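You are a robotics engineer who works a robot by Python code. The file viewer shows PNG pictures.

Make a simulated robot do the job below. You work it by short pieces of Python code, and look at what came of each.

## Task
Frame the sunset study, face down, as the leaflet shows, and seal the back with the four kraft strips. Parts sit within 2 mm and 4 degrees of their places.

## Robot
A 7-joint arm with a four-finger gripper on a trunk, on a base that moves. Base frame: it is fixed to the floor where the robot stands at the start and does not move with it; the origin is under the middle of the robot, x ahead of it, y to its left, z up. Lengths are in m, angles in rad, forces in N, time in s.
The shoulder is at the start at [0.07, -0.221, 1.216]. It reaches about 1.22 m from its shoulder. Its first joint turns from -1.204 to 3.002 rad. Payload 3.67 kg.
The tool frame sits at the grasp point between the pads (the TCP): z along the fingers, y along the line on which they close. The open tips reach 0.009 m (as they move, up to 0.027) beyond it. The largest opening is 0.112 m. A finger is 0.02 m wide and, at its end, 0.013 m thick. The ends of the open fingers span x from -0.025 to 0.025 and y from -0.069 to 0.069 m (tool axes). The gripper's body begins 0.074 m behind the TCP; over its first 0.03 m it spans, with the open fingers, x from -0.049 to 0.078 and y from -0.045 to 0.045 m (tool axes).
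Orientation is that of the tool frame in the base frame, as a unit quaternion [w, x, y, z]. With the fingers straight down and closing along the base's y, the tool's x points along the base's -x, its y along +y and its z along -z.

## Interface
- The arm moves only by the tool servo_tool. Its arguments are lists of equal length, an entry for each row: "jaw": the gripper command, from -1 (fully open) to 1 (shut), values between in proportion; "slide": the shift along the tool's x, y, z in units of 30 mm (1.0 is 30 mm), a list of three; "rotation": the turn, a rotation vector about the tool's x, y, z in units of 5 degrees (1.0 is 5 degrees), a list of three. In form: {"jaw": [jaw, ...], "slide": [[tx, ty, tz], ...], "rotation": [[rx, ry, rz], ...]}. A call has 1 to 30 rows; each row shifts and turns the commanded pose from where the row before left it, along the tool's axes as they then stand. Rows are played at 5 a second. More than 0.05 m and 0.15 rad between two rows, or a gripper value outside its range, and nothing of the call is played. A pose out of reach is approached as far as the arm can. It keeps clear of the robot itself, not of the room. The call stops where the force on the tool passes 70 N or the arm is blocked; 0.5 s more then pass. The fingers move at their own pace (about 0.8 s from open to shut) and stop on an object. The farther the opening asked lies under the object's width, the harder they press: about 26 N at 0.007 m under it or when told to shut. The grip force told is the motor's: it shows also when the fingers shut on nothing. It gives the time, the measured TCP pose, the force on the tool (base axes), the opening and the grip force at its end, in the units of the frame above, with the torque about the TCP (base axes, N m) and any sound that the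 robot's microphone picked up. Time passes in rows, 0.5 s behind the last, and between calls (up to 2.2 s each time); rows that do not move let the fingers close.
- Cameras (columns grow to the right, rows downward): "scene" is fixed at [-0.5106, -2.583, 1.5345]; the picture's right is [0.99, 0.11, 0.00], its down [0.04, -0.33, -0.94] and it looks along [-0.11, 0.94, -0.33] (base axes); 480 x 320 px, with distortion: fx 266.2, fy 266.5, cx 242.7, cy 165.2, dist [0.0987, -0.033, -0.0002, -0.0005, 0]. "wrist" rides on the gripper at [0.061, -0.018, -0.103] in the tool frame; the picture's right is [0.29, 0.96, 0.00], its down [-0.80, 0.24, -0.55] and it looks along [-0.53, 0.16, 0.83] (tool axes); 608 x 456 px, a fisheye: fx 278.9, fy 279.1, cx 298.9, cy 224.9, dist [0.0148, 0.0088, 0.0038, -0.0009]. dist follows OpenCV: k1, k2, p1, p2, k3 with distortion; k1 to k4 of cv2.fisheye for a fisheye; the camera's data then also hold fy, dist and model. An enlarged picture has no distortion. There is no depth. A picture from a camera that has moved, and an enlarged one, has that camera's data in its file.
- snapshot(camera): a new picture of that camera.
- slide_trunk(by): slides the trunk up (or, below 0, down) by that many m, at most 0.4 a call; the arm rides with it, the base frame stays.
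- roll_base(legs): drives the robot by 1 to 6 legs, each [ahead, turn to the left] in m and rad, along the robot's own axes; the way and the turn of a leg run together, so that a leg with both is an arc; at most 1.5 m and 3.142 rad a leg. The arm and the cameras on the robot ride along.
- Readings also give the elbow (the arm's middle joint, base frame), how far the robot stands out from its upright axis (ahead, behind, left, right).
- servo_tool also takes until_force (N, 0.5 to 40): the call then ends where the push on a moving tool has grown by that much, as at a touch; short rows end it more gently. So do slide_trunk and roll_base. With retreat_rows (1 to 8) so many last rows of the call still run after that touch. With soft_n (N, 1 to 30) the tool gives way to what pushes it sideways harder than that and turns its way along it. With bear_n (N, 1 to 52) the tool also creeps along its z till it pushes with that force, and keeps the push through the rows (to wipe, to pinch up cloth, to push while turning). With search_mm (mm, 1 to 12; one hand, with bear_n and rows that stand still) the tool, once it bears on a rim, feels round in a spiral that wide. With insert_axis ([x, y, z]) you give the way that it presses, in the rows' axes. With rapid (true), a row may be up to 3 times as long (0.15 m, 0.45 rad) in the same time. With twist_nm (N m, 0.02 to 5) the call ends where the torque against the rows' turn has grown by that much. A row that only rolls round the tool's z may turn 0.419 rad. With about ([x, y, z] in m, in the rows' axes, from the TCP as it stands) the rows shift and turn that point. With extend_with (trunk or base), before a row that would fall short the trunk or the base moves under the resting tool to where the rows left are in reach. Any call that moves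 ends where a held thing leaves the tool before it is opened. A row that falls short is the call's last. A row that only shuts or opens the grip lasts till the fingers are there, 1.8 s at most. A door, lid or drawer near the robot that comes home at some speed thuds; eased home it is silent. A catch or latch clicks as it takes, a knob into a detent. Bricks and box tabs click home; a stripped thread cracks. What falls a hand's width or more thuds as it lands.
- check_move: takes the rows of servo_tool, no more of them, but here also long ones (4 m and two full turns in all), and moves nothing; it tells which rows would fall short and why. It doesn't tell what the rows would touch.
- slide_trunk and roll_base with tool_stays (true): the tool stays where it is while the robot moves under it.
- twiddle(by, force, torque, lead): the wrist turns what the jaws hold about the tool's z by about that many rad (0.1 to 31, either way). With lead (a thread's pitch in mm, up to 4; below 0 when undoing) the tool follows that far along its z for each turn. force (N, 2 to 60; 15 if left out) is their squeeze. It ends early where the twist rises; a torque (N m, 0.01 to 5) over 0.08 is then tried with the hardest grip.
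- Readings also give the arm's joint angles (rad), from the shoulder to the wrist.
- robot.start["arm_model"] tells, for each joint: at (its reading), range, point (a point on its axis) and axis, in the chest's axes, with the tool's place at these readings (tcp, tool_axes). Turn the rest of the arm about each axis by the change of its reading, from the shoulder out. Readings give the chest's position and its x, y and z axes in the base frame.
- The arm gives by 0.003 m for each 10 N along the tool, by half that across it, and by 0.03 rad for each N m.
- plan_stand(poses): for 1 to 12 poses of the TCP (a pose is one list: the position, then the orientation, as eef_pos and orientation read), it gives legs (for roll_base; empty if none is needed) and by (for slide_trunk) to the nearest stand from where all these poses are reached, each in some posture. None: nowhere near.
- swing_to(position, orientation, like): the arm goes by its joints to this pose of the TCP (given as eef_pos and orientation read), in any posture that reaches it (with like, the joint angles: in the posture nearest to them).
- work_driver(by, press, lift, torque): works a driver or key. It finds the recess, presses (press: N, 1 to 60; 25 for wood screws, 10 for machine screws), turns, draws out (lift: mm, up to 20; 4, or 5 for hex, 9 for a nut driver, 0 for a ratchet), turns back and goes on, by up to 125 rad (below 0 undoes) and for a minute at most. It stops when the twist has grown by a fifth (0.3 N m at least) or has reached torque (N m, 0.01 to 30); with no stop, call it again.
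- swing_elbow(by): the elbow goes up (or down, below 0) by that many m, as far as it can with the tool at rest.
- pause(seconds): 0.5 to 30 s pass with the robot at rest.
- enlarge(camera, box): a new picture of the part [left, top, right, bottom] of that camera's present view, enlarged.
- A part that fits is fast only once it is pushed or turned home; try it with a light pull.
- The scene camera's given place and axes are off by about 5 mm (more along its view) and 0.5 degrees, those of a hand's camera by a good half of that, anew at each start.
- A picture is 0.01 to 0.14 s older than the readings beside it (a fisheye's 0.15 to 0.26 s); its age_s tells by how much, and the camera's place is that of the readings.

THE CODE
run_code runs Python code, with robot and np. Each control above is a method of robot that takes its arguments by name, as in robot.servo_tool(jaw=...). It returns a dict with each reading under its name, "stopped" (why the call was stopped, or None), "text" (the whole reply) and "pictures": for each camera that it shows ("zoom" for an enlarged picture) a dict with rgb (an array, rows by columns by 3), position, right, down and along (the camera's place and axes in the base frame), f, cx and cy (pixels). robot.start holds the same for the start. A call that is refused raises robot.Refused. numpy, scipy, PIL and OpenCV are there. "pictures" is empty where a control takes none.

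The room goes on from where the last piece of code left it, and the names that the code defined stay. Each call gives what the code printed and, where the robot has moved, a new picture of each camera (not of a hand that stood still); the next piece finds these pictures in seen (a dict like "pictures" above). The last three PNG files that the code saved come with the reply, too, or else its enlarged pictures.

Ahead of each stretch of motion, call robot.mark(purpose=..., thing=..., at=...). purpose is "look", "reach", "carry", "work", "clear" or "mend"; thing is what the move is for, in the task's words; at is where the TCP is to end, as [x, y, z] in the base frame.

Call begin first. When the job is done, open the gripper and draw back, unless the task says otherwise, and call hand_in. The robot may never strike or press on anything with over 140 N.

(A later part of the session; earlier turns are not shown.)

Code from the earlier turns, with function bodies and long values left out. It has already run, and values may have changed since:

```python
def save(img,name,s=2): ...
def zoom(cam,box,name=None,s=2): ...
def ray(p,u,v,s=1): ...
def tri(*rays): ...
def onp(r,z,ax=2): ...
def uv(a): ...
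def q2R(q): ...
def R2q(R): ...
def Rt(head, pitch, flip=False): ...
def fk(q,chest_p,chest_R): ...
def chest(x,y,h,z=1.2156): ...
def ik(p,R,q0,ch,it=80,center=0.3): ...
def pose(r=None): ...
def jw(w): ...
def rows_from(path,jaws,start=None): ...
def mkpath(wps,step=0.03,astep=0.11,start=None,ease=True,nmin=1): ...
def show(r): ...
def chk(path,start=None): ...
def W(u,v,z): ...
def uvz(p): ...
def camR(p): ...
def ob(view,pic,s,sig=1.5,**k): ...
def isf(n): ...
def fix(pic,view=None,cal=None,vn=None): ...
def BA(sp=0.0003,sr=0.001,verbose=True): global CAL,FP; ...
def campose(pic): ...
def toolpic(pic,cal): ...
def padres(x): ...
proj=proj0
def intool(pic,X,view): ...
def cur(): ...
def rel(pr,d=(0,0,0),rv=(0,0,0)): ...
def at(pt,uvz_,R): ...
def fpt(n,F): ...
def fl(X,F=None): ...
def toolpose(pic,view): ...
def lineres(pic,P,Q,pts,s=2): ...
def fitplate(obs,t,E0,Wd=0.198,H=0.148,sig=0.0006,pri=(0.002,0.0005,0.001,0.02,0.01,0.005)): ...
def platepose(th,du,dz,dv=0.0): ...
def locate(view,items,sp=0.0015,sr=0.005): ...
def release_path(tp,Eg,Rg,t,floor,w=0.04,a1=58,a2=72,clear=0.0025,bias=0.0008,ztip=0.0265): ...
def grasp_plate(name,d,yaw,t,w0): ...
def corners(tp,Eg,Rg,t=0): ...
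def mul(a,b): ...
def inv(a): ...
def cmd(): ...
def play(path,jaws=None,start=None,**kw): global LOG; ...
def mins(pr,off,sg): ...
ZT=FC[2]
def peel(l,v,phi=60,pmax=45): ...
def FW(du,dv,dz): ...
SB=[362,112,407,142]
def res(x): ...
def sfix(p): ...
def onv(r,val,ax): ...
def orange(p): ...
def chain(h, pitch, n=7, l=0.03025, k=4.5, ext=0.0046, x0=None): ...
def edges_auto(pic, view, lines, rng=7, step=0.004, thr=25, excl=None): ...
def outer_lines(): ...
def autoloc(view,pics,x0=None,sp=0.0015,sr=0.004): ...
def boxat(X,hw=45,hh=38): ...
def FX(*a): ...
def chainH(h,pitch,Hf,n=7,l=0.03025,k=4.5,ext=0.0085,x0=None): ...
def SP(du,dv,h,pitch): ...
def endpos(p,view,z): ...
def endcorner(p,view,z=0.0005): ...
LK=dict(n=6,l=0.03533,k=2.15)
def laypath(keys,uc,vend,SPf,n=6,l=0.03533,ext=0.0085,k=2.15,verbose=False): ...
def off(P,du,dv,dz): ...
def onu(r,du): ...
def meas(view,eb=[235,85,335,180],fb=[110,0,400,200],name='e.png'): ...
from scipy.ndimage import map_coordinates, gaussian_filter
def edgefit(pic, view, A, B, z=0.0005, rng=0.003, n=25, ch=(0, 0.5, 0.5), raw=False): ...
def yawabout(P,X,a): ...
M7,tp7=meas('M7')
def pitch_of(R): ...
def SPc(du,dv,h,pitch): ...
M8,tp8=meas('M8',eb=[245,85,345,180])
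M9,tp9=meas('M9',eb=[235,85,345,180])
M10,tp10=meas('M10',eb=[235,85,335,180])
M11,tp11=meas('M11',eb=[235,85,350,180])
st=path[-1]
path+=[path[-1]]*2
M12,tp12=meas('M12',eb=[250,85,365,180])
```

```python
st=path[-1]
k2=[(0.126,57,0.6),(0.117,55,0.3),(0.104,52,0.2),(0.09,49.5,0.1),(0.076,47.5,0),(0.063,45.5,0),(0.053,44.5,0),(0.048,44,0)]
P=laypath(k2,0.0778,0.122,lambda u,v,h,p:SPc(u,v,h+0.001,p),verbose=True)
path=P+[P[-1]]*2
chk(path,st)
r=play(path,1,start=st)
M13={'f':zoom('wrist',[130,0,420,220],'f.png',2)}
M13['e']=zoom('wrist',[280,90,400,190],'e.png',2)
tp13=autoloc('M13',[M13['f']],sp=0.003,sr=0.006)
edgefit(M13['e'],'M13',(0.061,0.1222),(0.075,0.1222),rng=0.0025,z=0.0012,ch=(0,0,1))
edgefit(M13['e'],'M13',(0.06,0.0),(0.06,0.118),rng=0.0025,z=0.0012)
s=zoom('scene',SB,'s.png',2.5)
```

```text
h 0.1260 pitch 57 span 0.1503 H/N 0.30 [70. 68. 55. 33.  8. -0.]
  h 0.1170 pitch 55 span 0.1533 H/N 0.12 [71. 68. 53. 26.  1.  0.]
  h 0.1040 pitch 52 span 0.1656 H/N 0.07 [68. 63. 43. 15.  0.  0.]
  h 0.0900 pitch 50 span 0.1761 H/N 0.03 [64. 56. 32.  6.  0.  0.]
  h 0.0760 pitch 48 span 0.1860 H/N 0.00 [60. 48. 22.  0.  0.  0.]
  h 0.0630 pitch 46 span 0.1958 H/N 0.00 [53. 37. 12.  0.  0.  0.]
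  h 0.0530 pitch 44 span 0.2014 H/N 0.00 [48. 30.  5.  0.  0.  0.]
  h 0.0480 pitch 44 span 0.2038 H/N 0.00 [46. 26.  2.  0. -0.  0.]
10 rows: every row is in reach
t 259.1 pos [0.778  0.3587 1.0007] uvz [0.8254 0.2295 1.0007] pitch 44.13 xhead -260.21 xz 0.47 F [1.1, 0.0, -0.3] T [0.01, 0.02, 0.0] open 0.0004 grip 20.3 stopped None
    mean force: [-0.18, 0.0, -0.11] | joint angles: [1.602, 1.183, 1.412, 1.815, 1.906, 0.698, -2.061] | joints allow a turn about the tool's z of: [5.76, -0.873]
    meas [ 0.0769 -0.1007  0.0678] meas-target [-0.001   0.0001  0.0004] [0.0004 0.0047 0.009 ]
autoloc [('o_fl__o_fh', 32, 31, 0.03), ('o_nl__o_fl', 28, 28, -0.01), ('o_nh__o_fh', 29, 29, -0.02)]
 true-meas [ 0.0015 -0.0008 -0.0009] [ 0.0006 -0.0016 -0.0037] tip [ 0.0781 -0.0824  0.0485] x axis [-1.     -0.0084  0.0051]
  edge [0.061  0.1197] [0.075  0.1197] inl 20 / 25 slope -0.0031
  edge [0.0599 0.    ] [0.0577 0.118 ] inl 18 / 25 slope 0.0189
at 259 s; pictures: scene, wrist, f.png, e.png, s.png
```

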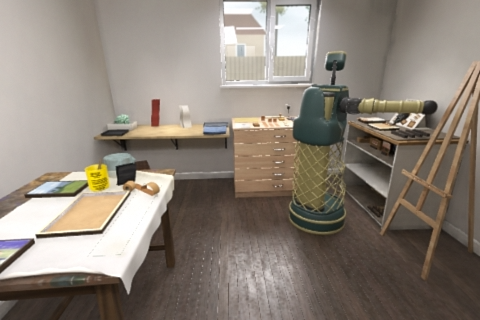

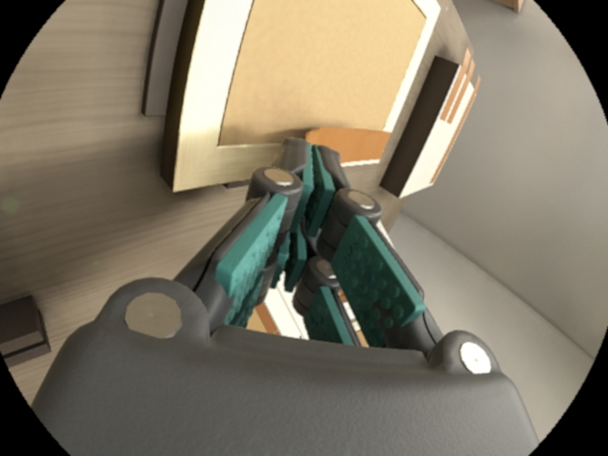

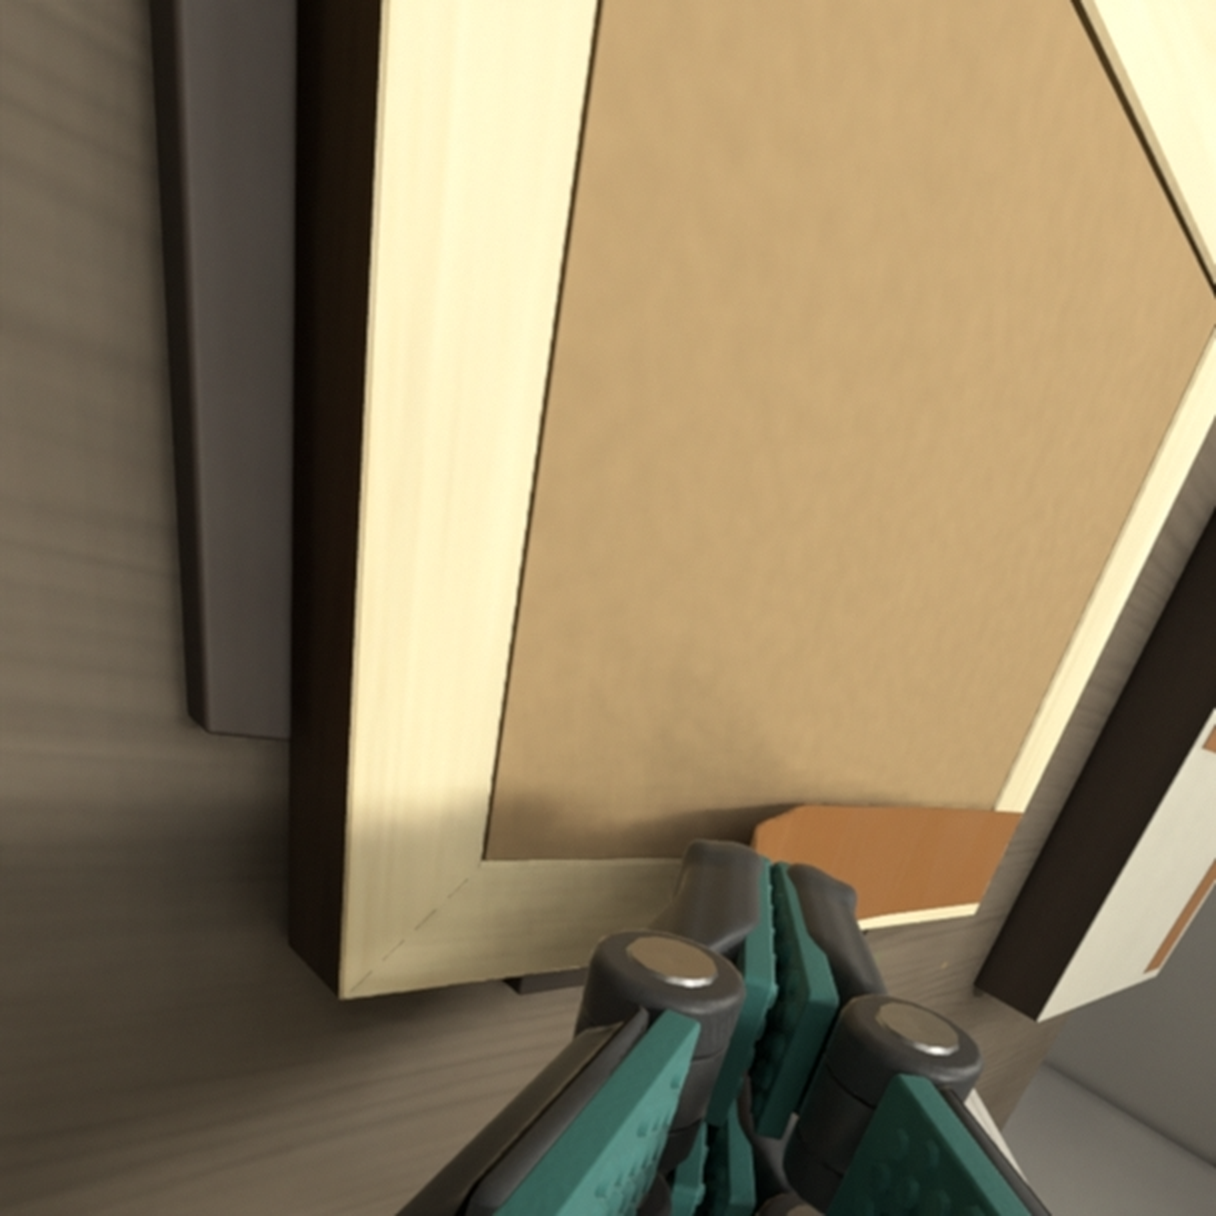

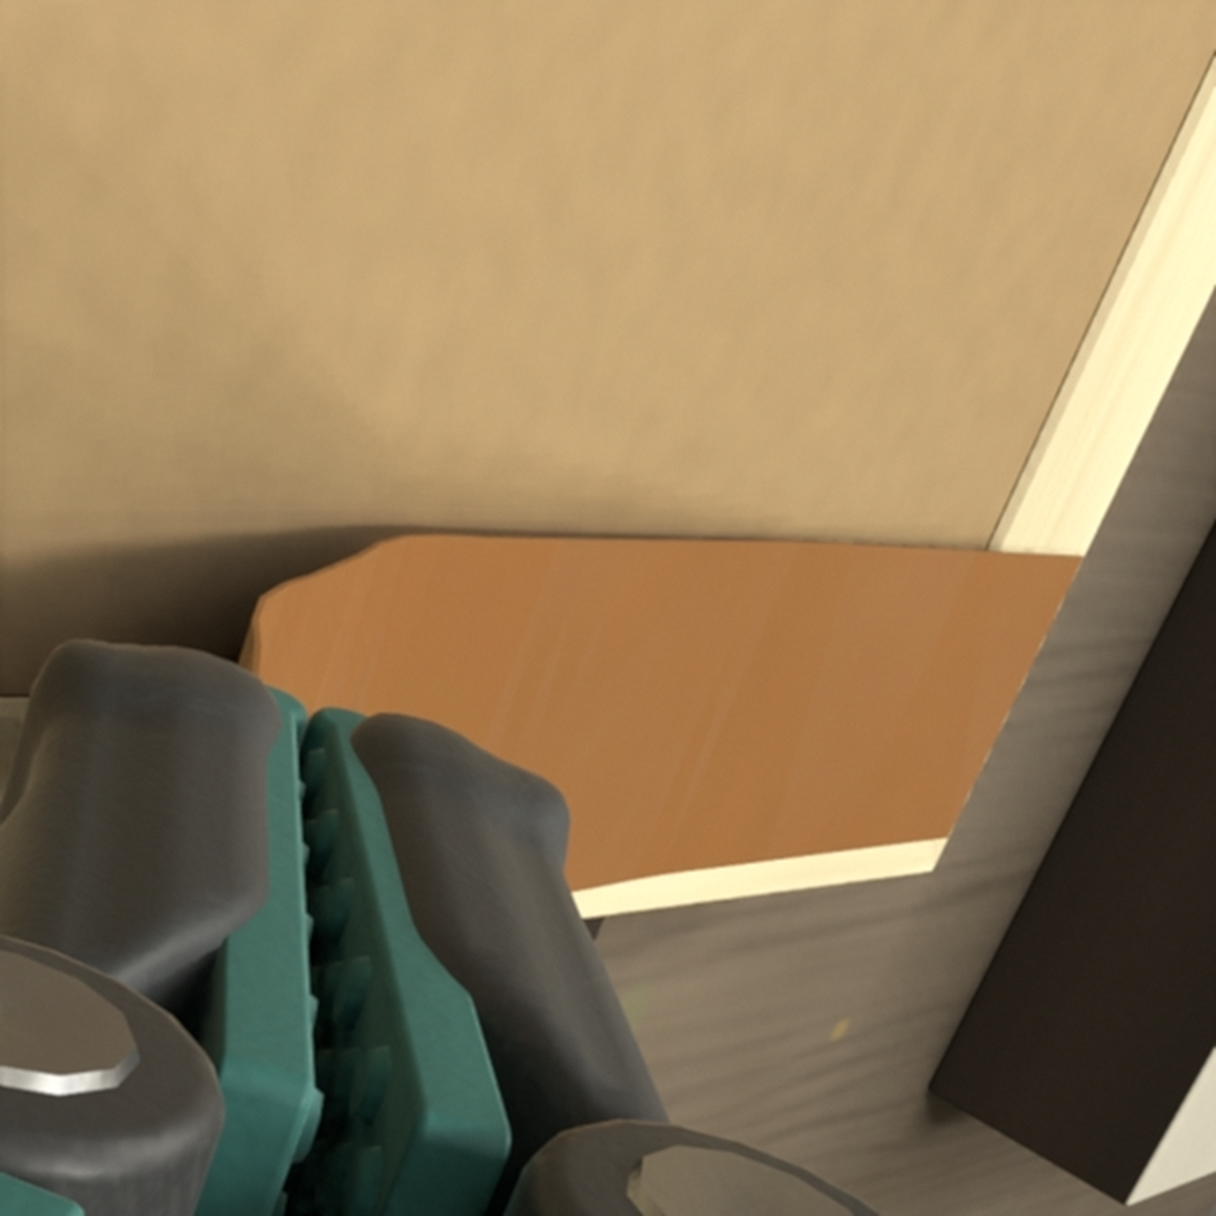

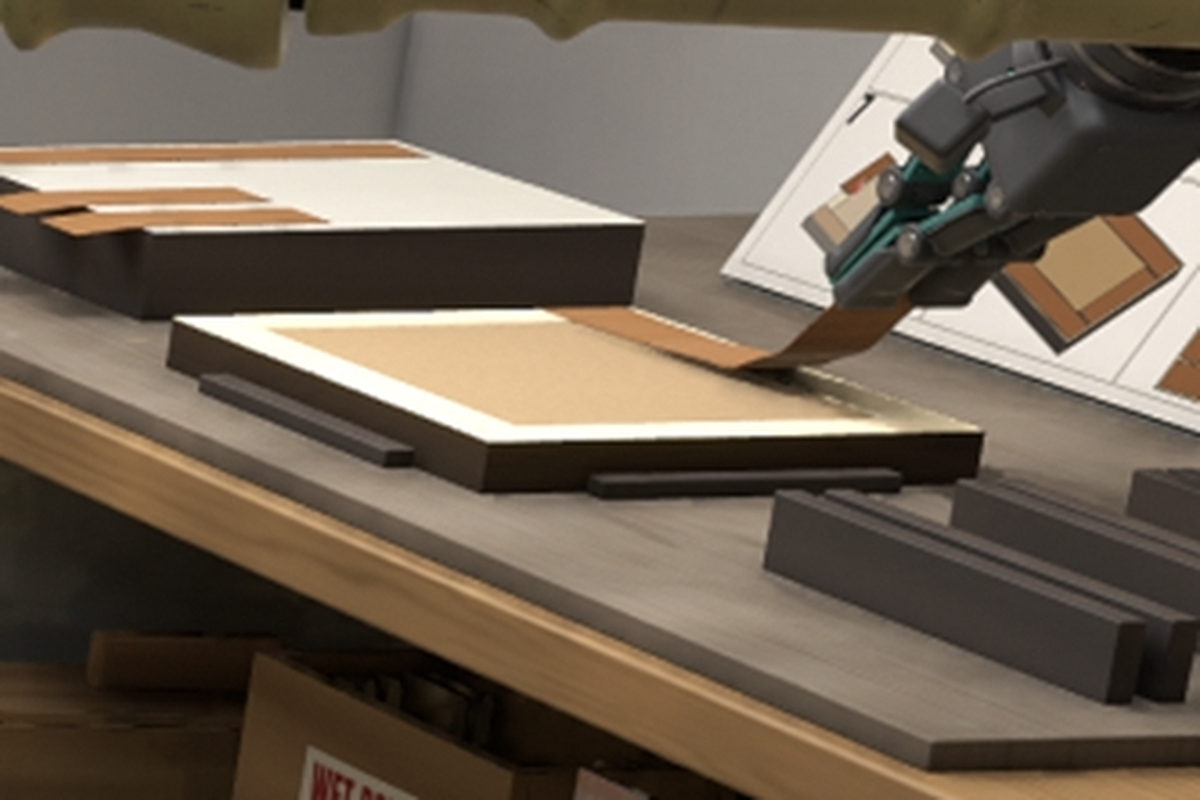

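```python
st=path[-1]
P=laypath([(0.044,43.7,0),(0.037,43.3,0),(0.032,43,0),(0.031,43,0)],0.0778,0.122,lambda u,v,h,p:SPc(u,v,h+0.001,p),verbose=True)
r=play(P,1,start=st,until_force=5)
if not r['stopped']:
    st=P[-1]
    robot.mark(purpose='clear',thing='long kraft strip',at=[float(x) for x in off(st,0,-0.038,-0.004)[0]])
    path=[st,st,off(st,0,-0.003,-0.001),off(st,0,-0.010,-0.004),off(st,0,-0.020,-0.006),off(st,0,-0.030,-0.006),off(st,0,-0.036,-0.005),off(st,0,-0.038,-0.004)]
    path+=[path[-1]]
    r=play(path,jw(0.016),start=st)
s=zoom('scene',SB,'s.png',2.5)
M14={'f':zoom('wrist',[170,0,460,220],'f.png',2)}
```

```text
h 0.0440 pitch 44 span 0.2056 H/N 0.00 [44. 23.  0.  0.  0. -0.]
  h 0.0370 pitch 43 span 0.2095 H/N 0.00 [38. 16.  0.  0.  0.  0.]
  h 0.0320 pitch 43 span 0.2117 H/N 0.00 [33. 11.  0.  0.  0.  0.]
  h 0.0310 pitch 43 span 0.2121 H/N 0.00 [33. 10.  0.  0.  0.  0.]
t 260.4 pos [0.7787 0.3511 0.983 ] uvz [0.8249 0.2219 0.983 ] pitch 43.01 xhead -260.10 xz 0.33 F [1.7, 0.2, -0.9] T [0.02, 0.02, -0.04] open 0.0004 grip 20.0 stopped None
    joint angles: [1.566, 1.203, 1.424, 1.822, 1.913, 0.667, -2.093] | joints allow a turn about the tool's z of: [5.76, -0.873]
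    meas [ 0.0772 -0.1084  0.0499] meas-target [-0.0007  0.0011 -0.0002] [-0.0001  0.0036  0.0067]
t 262.6 pos [0.7844 0.313  0.979 ] uvz [0.8244 0.1834 0.979 ] pitch 43.02 xhead -260.15 xz 0.22 F [0.6, 0.3, -0.4] T [0.0, 0.01, 0.05] open 0.016 grip 0.0 stopped None
    joint angles: [1.557, 1.269, 1.426, 1.847, 1.948, 0.679, -2.155] | joints allow a turn about the tool's z of: [5.76, -0.873]
    meas [ 0.077  -0.1457  0.0462] meas-target [-0.0009  0.0018  0.0001] [0.0011 0.0038 0.0046]
at 263 s; pictures: scene, wrist, s.png, f.png
```

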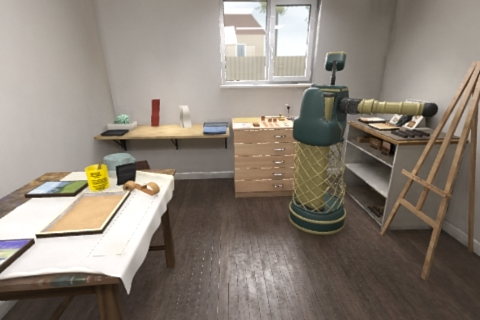

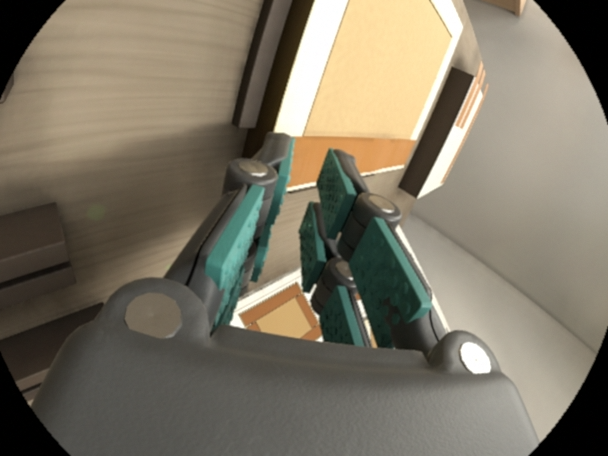

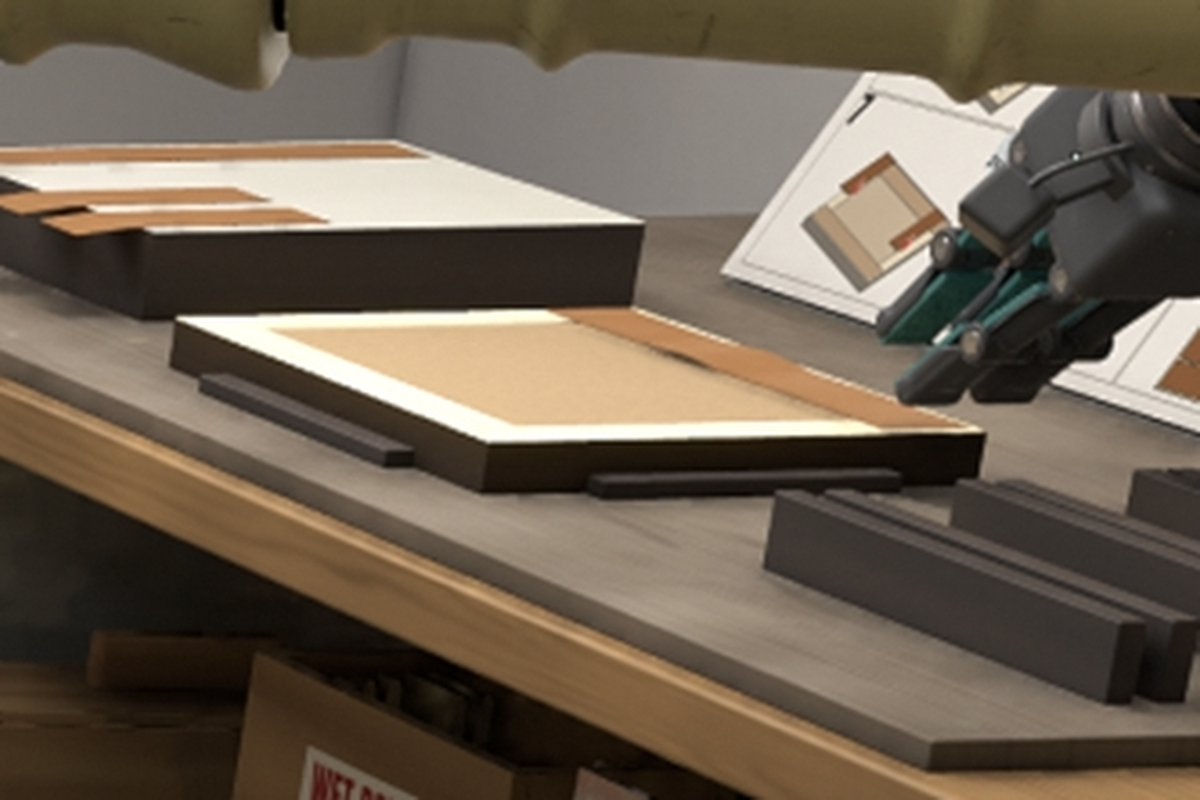

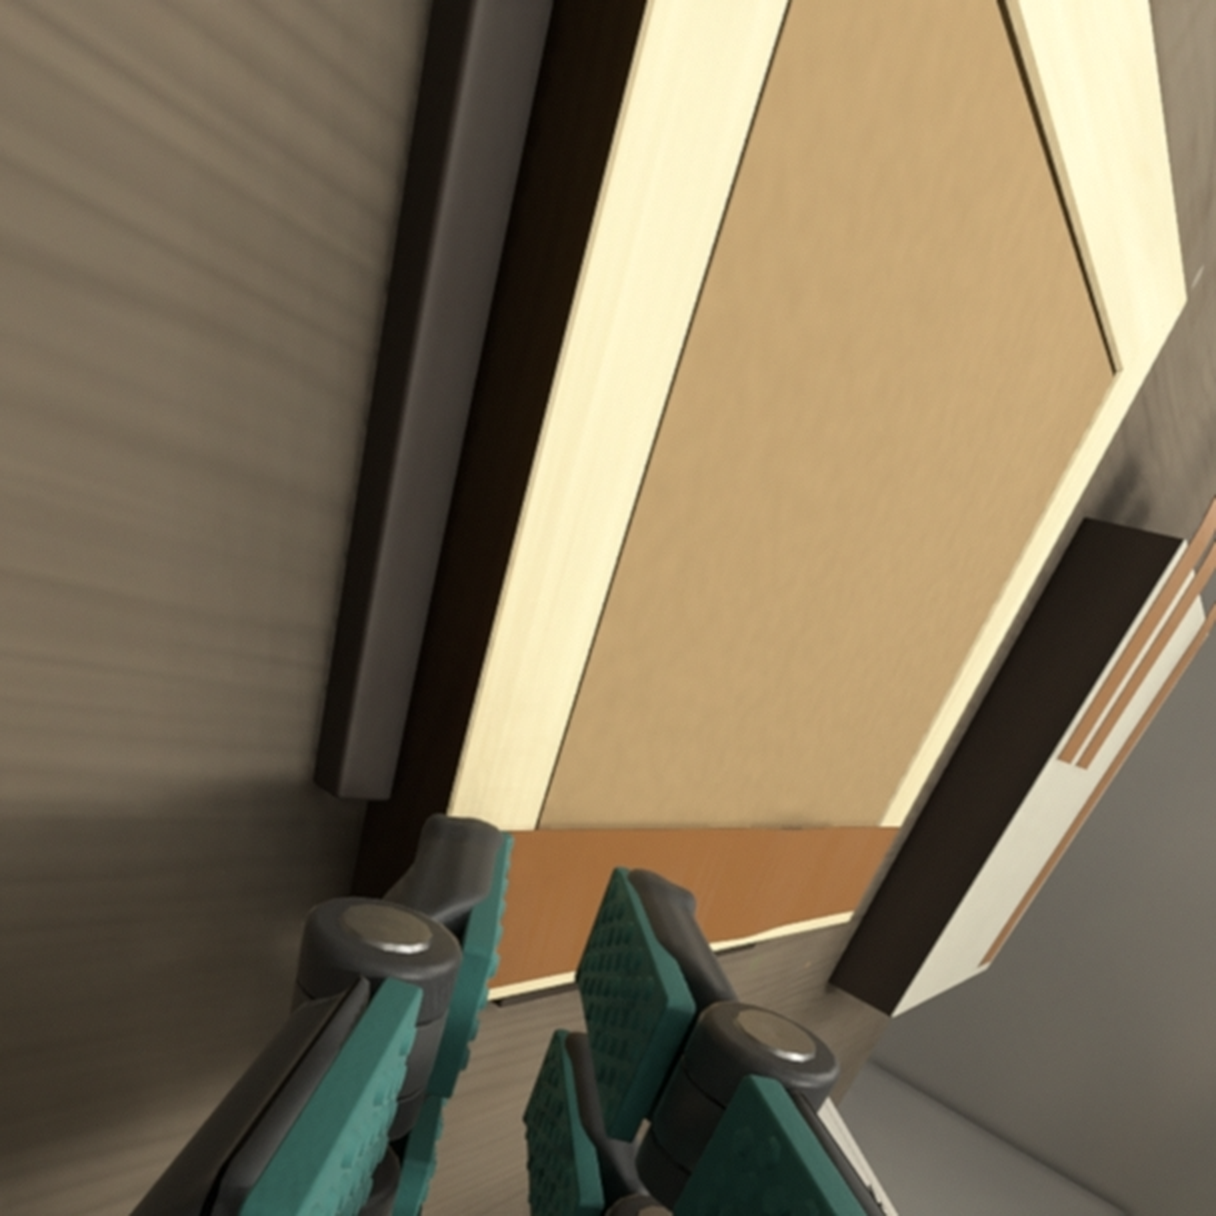

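```python
robot.mark(purpose='reach',thing='long kraft strip',at=[float(x) for x in SP(0.078,-0.106,0.006,90)[0]])
st=cmd()
path=mkpath([SP(0.078,-0.118,0.028,66),SP(0.078,-0.106,0.007,90)],step=0.015,astep=0.10,start=st)
path+=[path[-1]]
chk(path+[SP(0.078,v_,0,90) for v_ in (-0.1,-0.05,0,0.05,0.11)],st)
r=play(path,1,start=st)
M15={'f':zoom('wrist',[130,0,480,220],'f.png',2)}
s=zoom('scene',SB,'s.png',2.5)
```

```text
17 rows: every row is in reach
t 265.8 pos [0.7798 0.352  0.9664] uvz [0.8261 0.2226 0.9664] pitch 89.84 xhead -260.71 xz 0.12 F [0.1, -0.5, -0.2] T [0.02, 0.04, -0.01] open 0.0 grip 21.7 stopped None
    joint angles: [1.756, 0.892, 1.257, 1.651, 1.674, 1.395, -1.77] | joints allow a turn about the tool's z of: [4.712, -1.222]
    meas [ 0.0788 -0.1062  0.0331] meas-target [ 0.0008 -0.0002 -0.0004] [-0.0023  0.0024  0.0014]
at 266 s; pictures: scene, wrist, f.png, s.png
```

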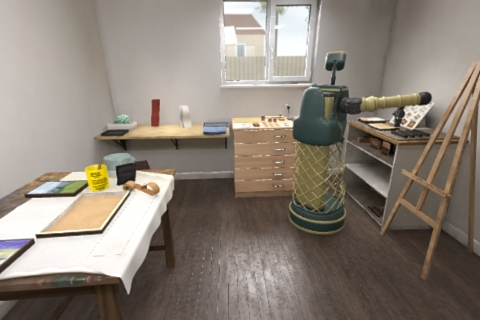

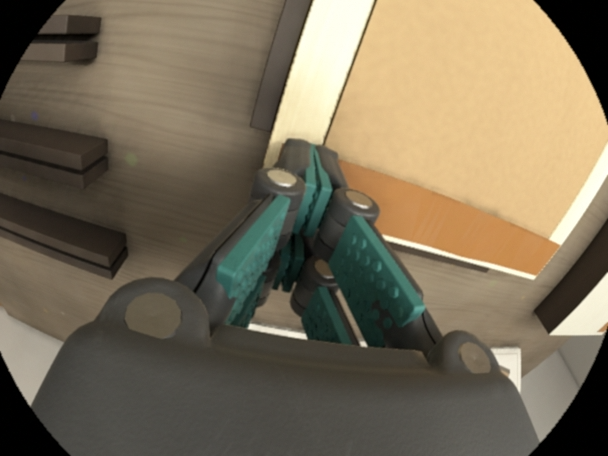

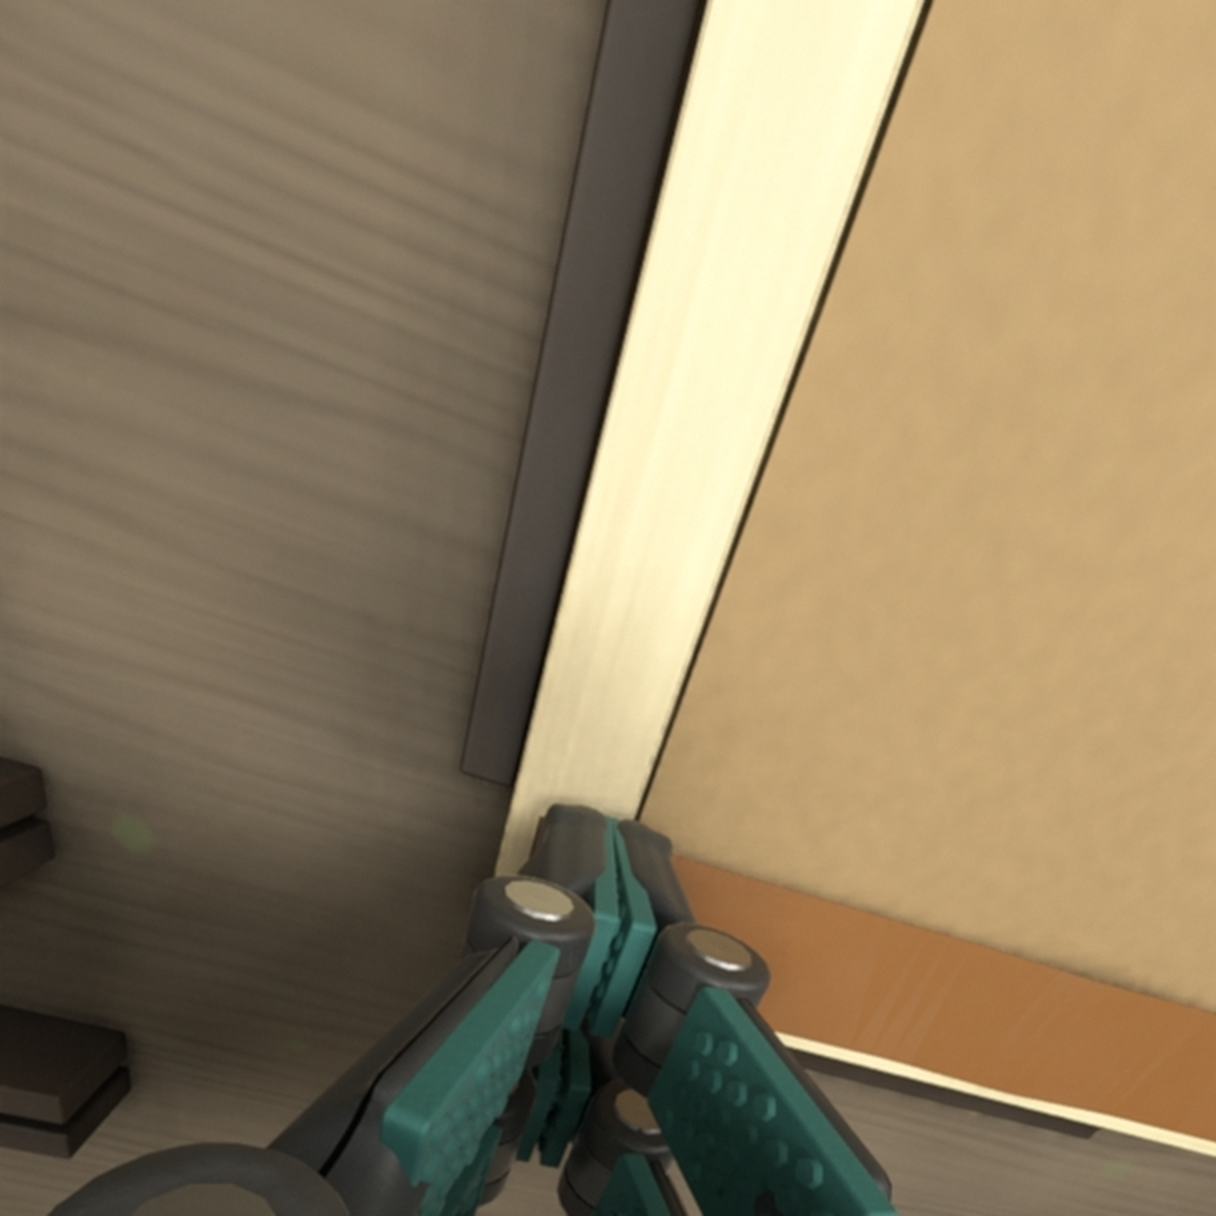

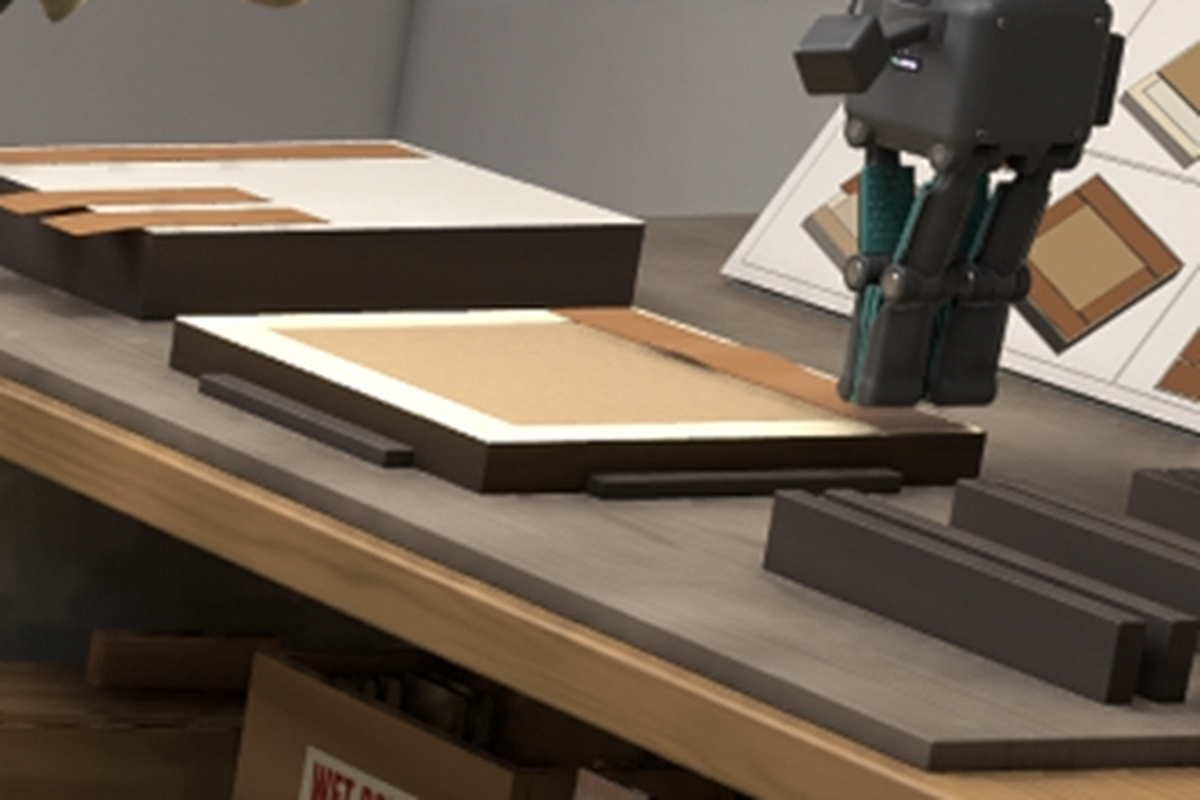

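```python
M15['f']=zoom('wrist',[130,0,480,220])
M15['g']=zoom('wrist',[370,100,607,330],'g.png',2)
M15['e']=zoom('wrist',[255,120,335,190],'e.png',2)
tp15=autoloc('M15',[M15['f'],M15['g']],sp=0.003,sr=0.006)
print(edgefit(M15['g'],'M15',(0.06,-0.06),(0.06,0.118),rng=0.003,z=0.001,raw=True,n=14).round(4))
print(edgefit(M15['g'],'M15',(0.096,-0.05),(0.096,0.118),rng=0.0025,z=0.001,raw=True,n=14).round(4))
```

```text
autoloc [('o_fl__o_fh', 36, 35, -0.1), ('o_nl__o_fl', 29, 29, -0.28), ('o_fl__o_fh', 43, 38, 0.18), ('o_nl__o_fl', 35, 30, 0.16), ('o_nh__o_fh', 25, 25, 0.0)]
 true-meas [ 0.0009  0.0009 -0.0008] [ 0.0033 -0.0042  0.0025] tip [ 0.0798 -0.1053  0.0058] x axis [-1.     -0.0039 -0.0019]
[[ 0.0597 -0.06    0.7061]
 [ 0.0595 -0.0463  0.5648]
 [ 0.0595 -0.0326  0.6945]
 [ 0.0595 -0.0189  0.8964]
 [ 0.0596 -0.0052  0.3867]
 [ 0.0591  0.0085  0.4085]
 [ 0.0571  0.0222  0.383 ]
 [ 0.0592  0.0358  0.5709]
 [ 0.0588  0.0495  0.8131]
 [ 0.0588  0.0632  0.8555]
 [ 0.0588  0.0769  0.7442]
 [ 0.0586  0.0906  0.7498]
 [ 0.0587  0.1043  2.191 ]
 [ 0.0586  0.118   2.242 ]]
[[ 0.0984 -0.05    0.5542]
 [ 0.0985 -0.0371  2.0412]
 [ 0.0985 -0.0242  2.1498]
 [ 0.0985 -0.0112  2.0663]
 [ 0.0985  0.0017  2.0502]
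 [ 0.0985  0.0146  1.782 ]
 [ 0.0985  0.0275  1.8023]
 [ 0.0985  0.0405  1.9661]
 [ 0.0985  0.0534  1.7604]
 [ 0.0943  0.0663  1.617 ]
 [ 0.0941  0.0792  1.5563]
 [ 0.094   0.0922  1.5137]
 [ 0.0938  0.1051  1.5786]
 [ 0.0941  0.118   1.3861]]
at 266 s; pictures: g.png, e.png
```

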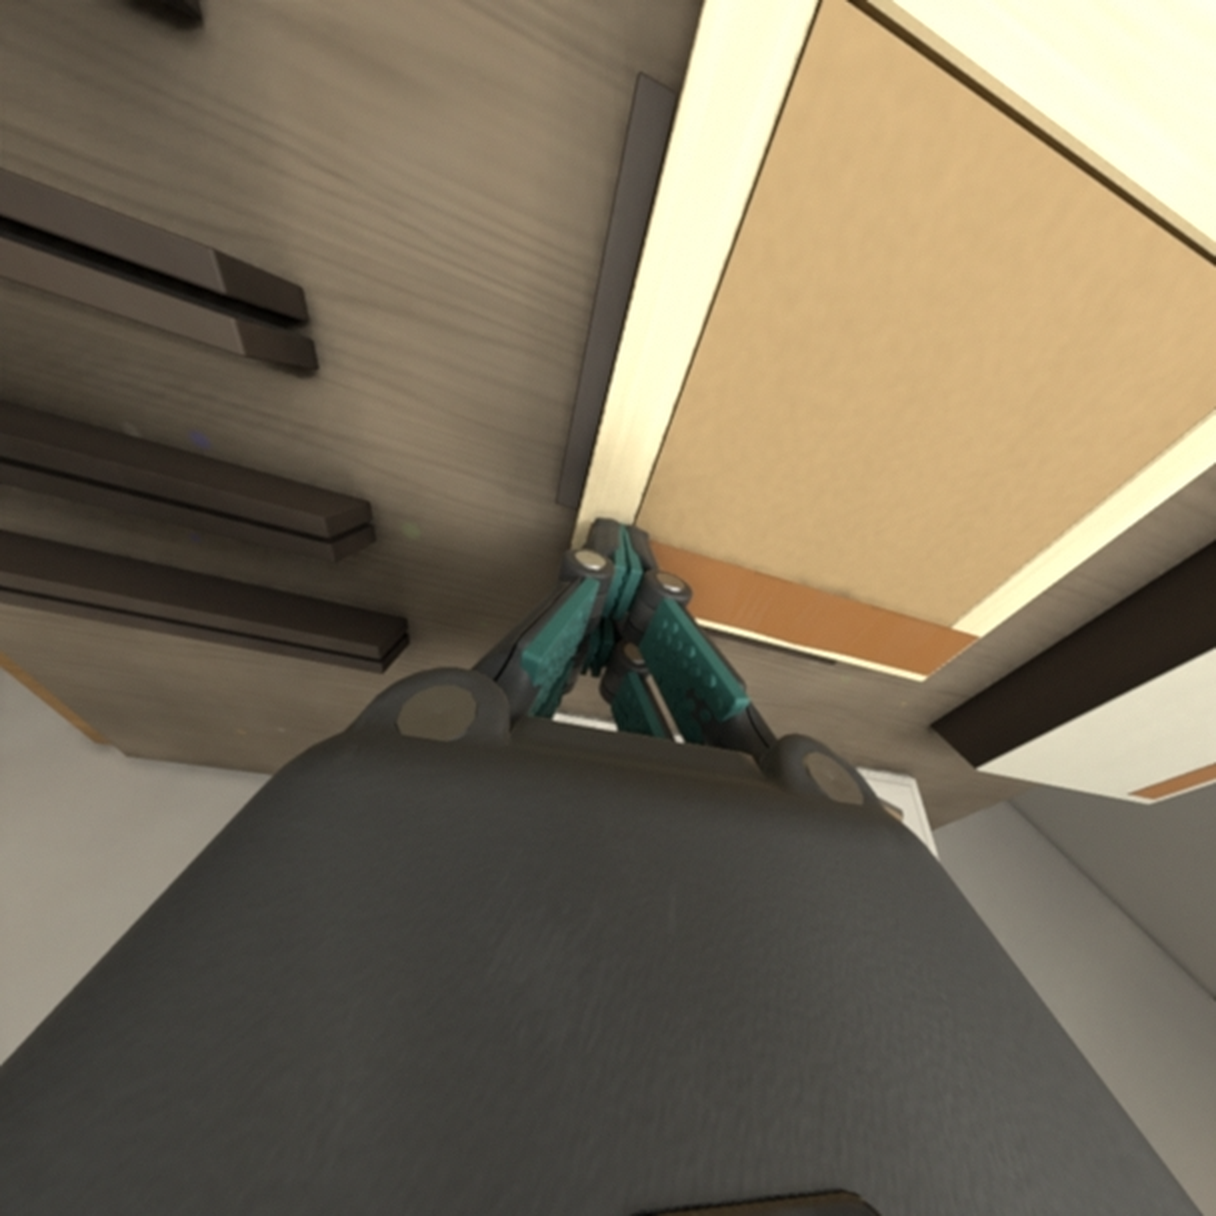

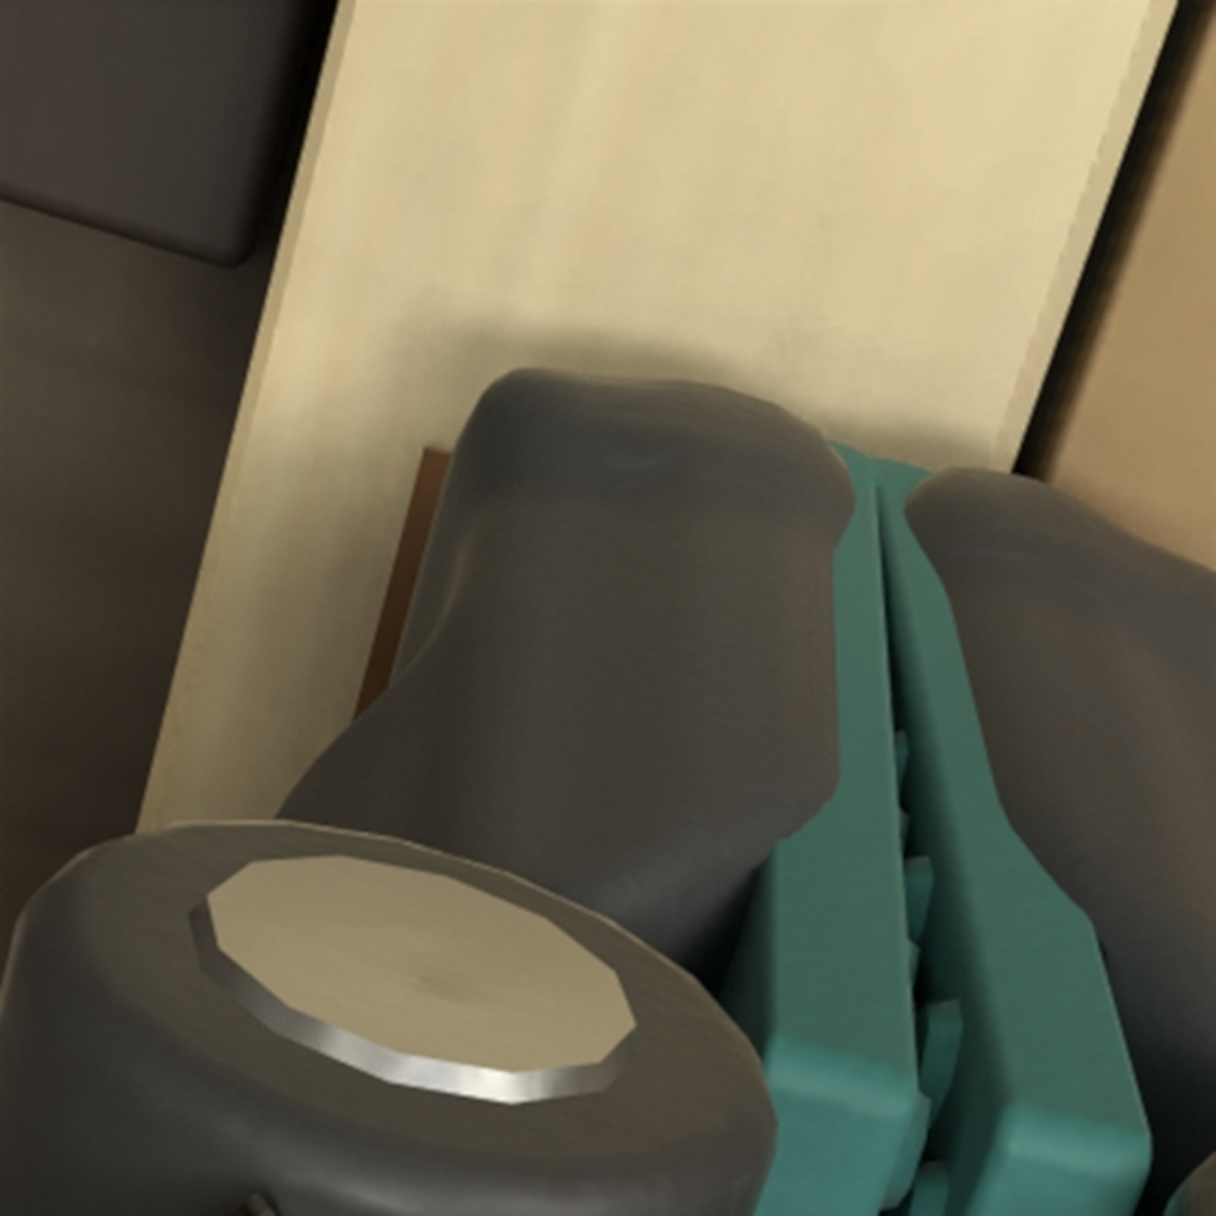

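```python
g=fix(M15['e'],'M15')
print('corner',fl(onp(ray(g,427,447,2),ZT+0.001)),fl(onp(ray(g,354,716,2),ZT+0.001)))
print('outer',fl(onp(ray(g,335,2,2),ZT-0.0008)),fl(onp(ray(g,138,826,2),ZT-0.0008)))
print('inner',fl(onp(ray(g,1177,2,2),ZT-0.0008)),fl(onp(ray(g,1013,468,2),ZT-0.0008)))
```

```text
corner [ 0.0605 -0.1186  0.001 ] [ 0.07   -0.1186  0.001 ]
outer [ 0.0485 -0.1248 -0.0008] [ 0.0767 -0.1247 -0.0008]
inner [ 0.0409 -0.0999 -0.0008] [ 0.0561 -0.0998 -0.0008]
at 266 s; pictures: none, as the robot has not moved
```

```python
M15['h']=zoom('wrist',[400,180,510,280],'h.png',2)
M15['k']=zoom('wrist',[510,215,575,285],'k.png',2)
s=zoom('scene',[381,120,401,133],'s.png',2.5)
for k in 'hk':
    print(k,M15[k]['f'])
print(fl(fix(M15['h'],'M15')['position']))
def oedge(pic,view,A,B,z=0.0008,rng=0.003,n=15):
    # edge of orange area by chroma
    q=dict(pic);im=pic['rgb'].astype(float);c=(im[...,0]-im[...,1])/(im[...,0]+im[...,1]+1)*1000
    q['rgb']=np.repeat(c[...,None],3,2);return edgefit(q,view,A,B,z=z,rng=rng,n=n,ch=(1,0,0),raw=True)
for k in 'hk':
    try:
        print(oedge(M15[k],'M15',(0.06,-0.06),(0.06,0.12),n=19).round(4)[:,:2].T)
        print(oedge(M15[k],'M15',(0.096,-0.06),(0.096,0.12),n=19).round(4)[:,:2].T)
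    except Exception as e: print(e)
```

```text
h 1077.0
k 1099.0
[ 0.0202 -0.1231  0.1313]
[[ 0.06    0.0599  0.0598  0.0596  0.0596  0.0597  0.0598  0.0599  0.0596  0.0594]
 [-0.05   -0.04   -0.03   -0.02   -0.01    0.      0.01    0.02    0.03    0.04  ]]
[[ 0.0956  0.0955  0.0956  0.0958  0.096   0.0962  0.0959  0.0955  0.095   0.0948  0.0948]
 [-0.03   -0.02   -0.01    0.      0.01    0.02    0.03    0.04    0.05    0.06    0.07  ]]
[[0.0591 0.059  0.059  0.0589 0.0588 0.0589 0.0588 0.0588]
 [0.05   0.06   0.07   0.08   0.09   0.1    0.11   0.12  ]]
[[0.0946 0.0946 0.0945 0.0944]
 [0.09   0.1    0.11   0.12  ]]
at 266 s; pictures: h.png, k.png, s.png
```

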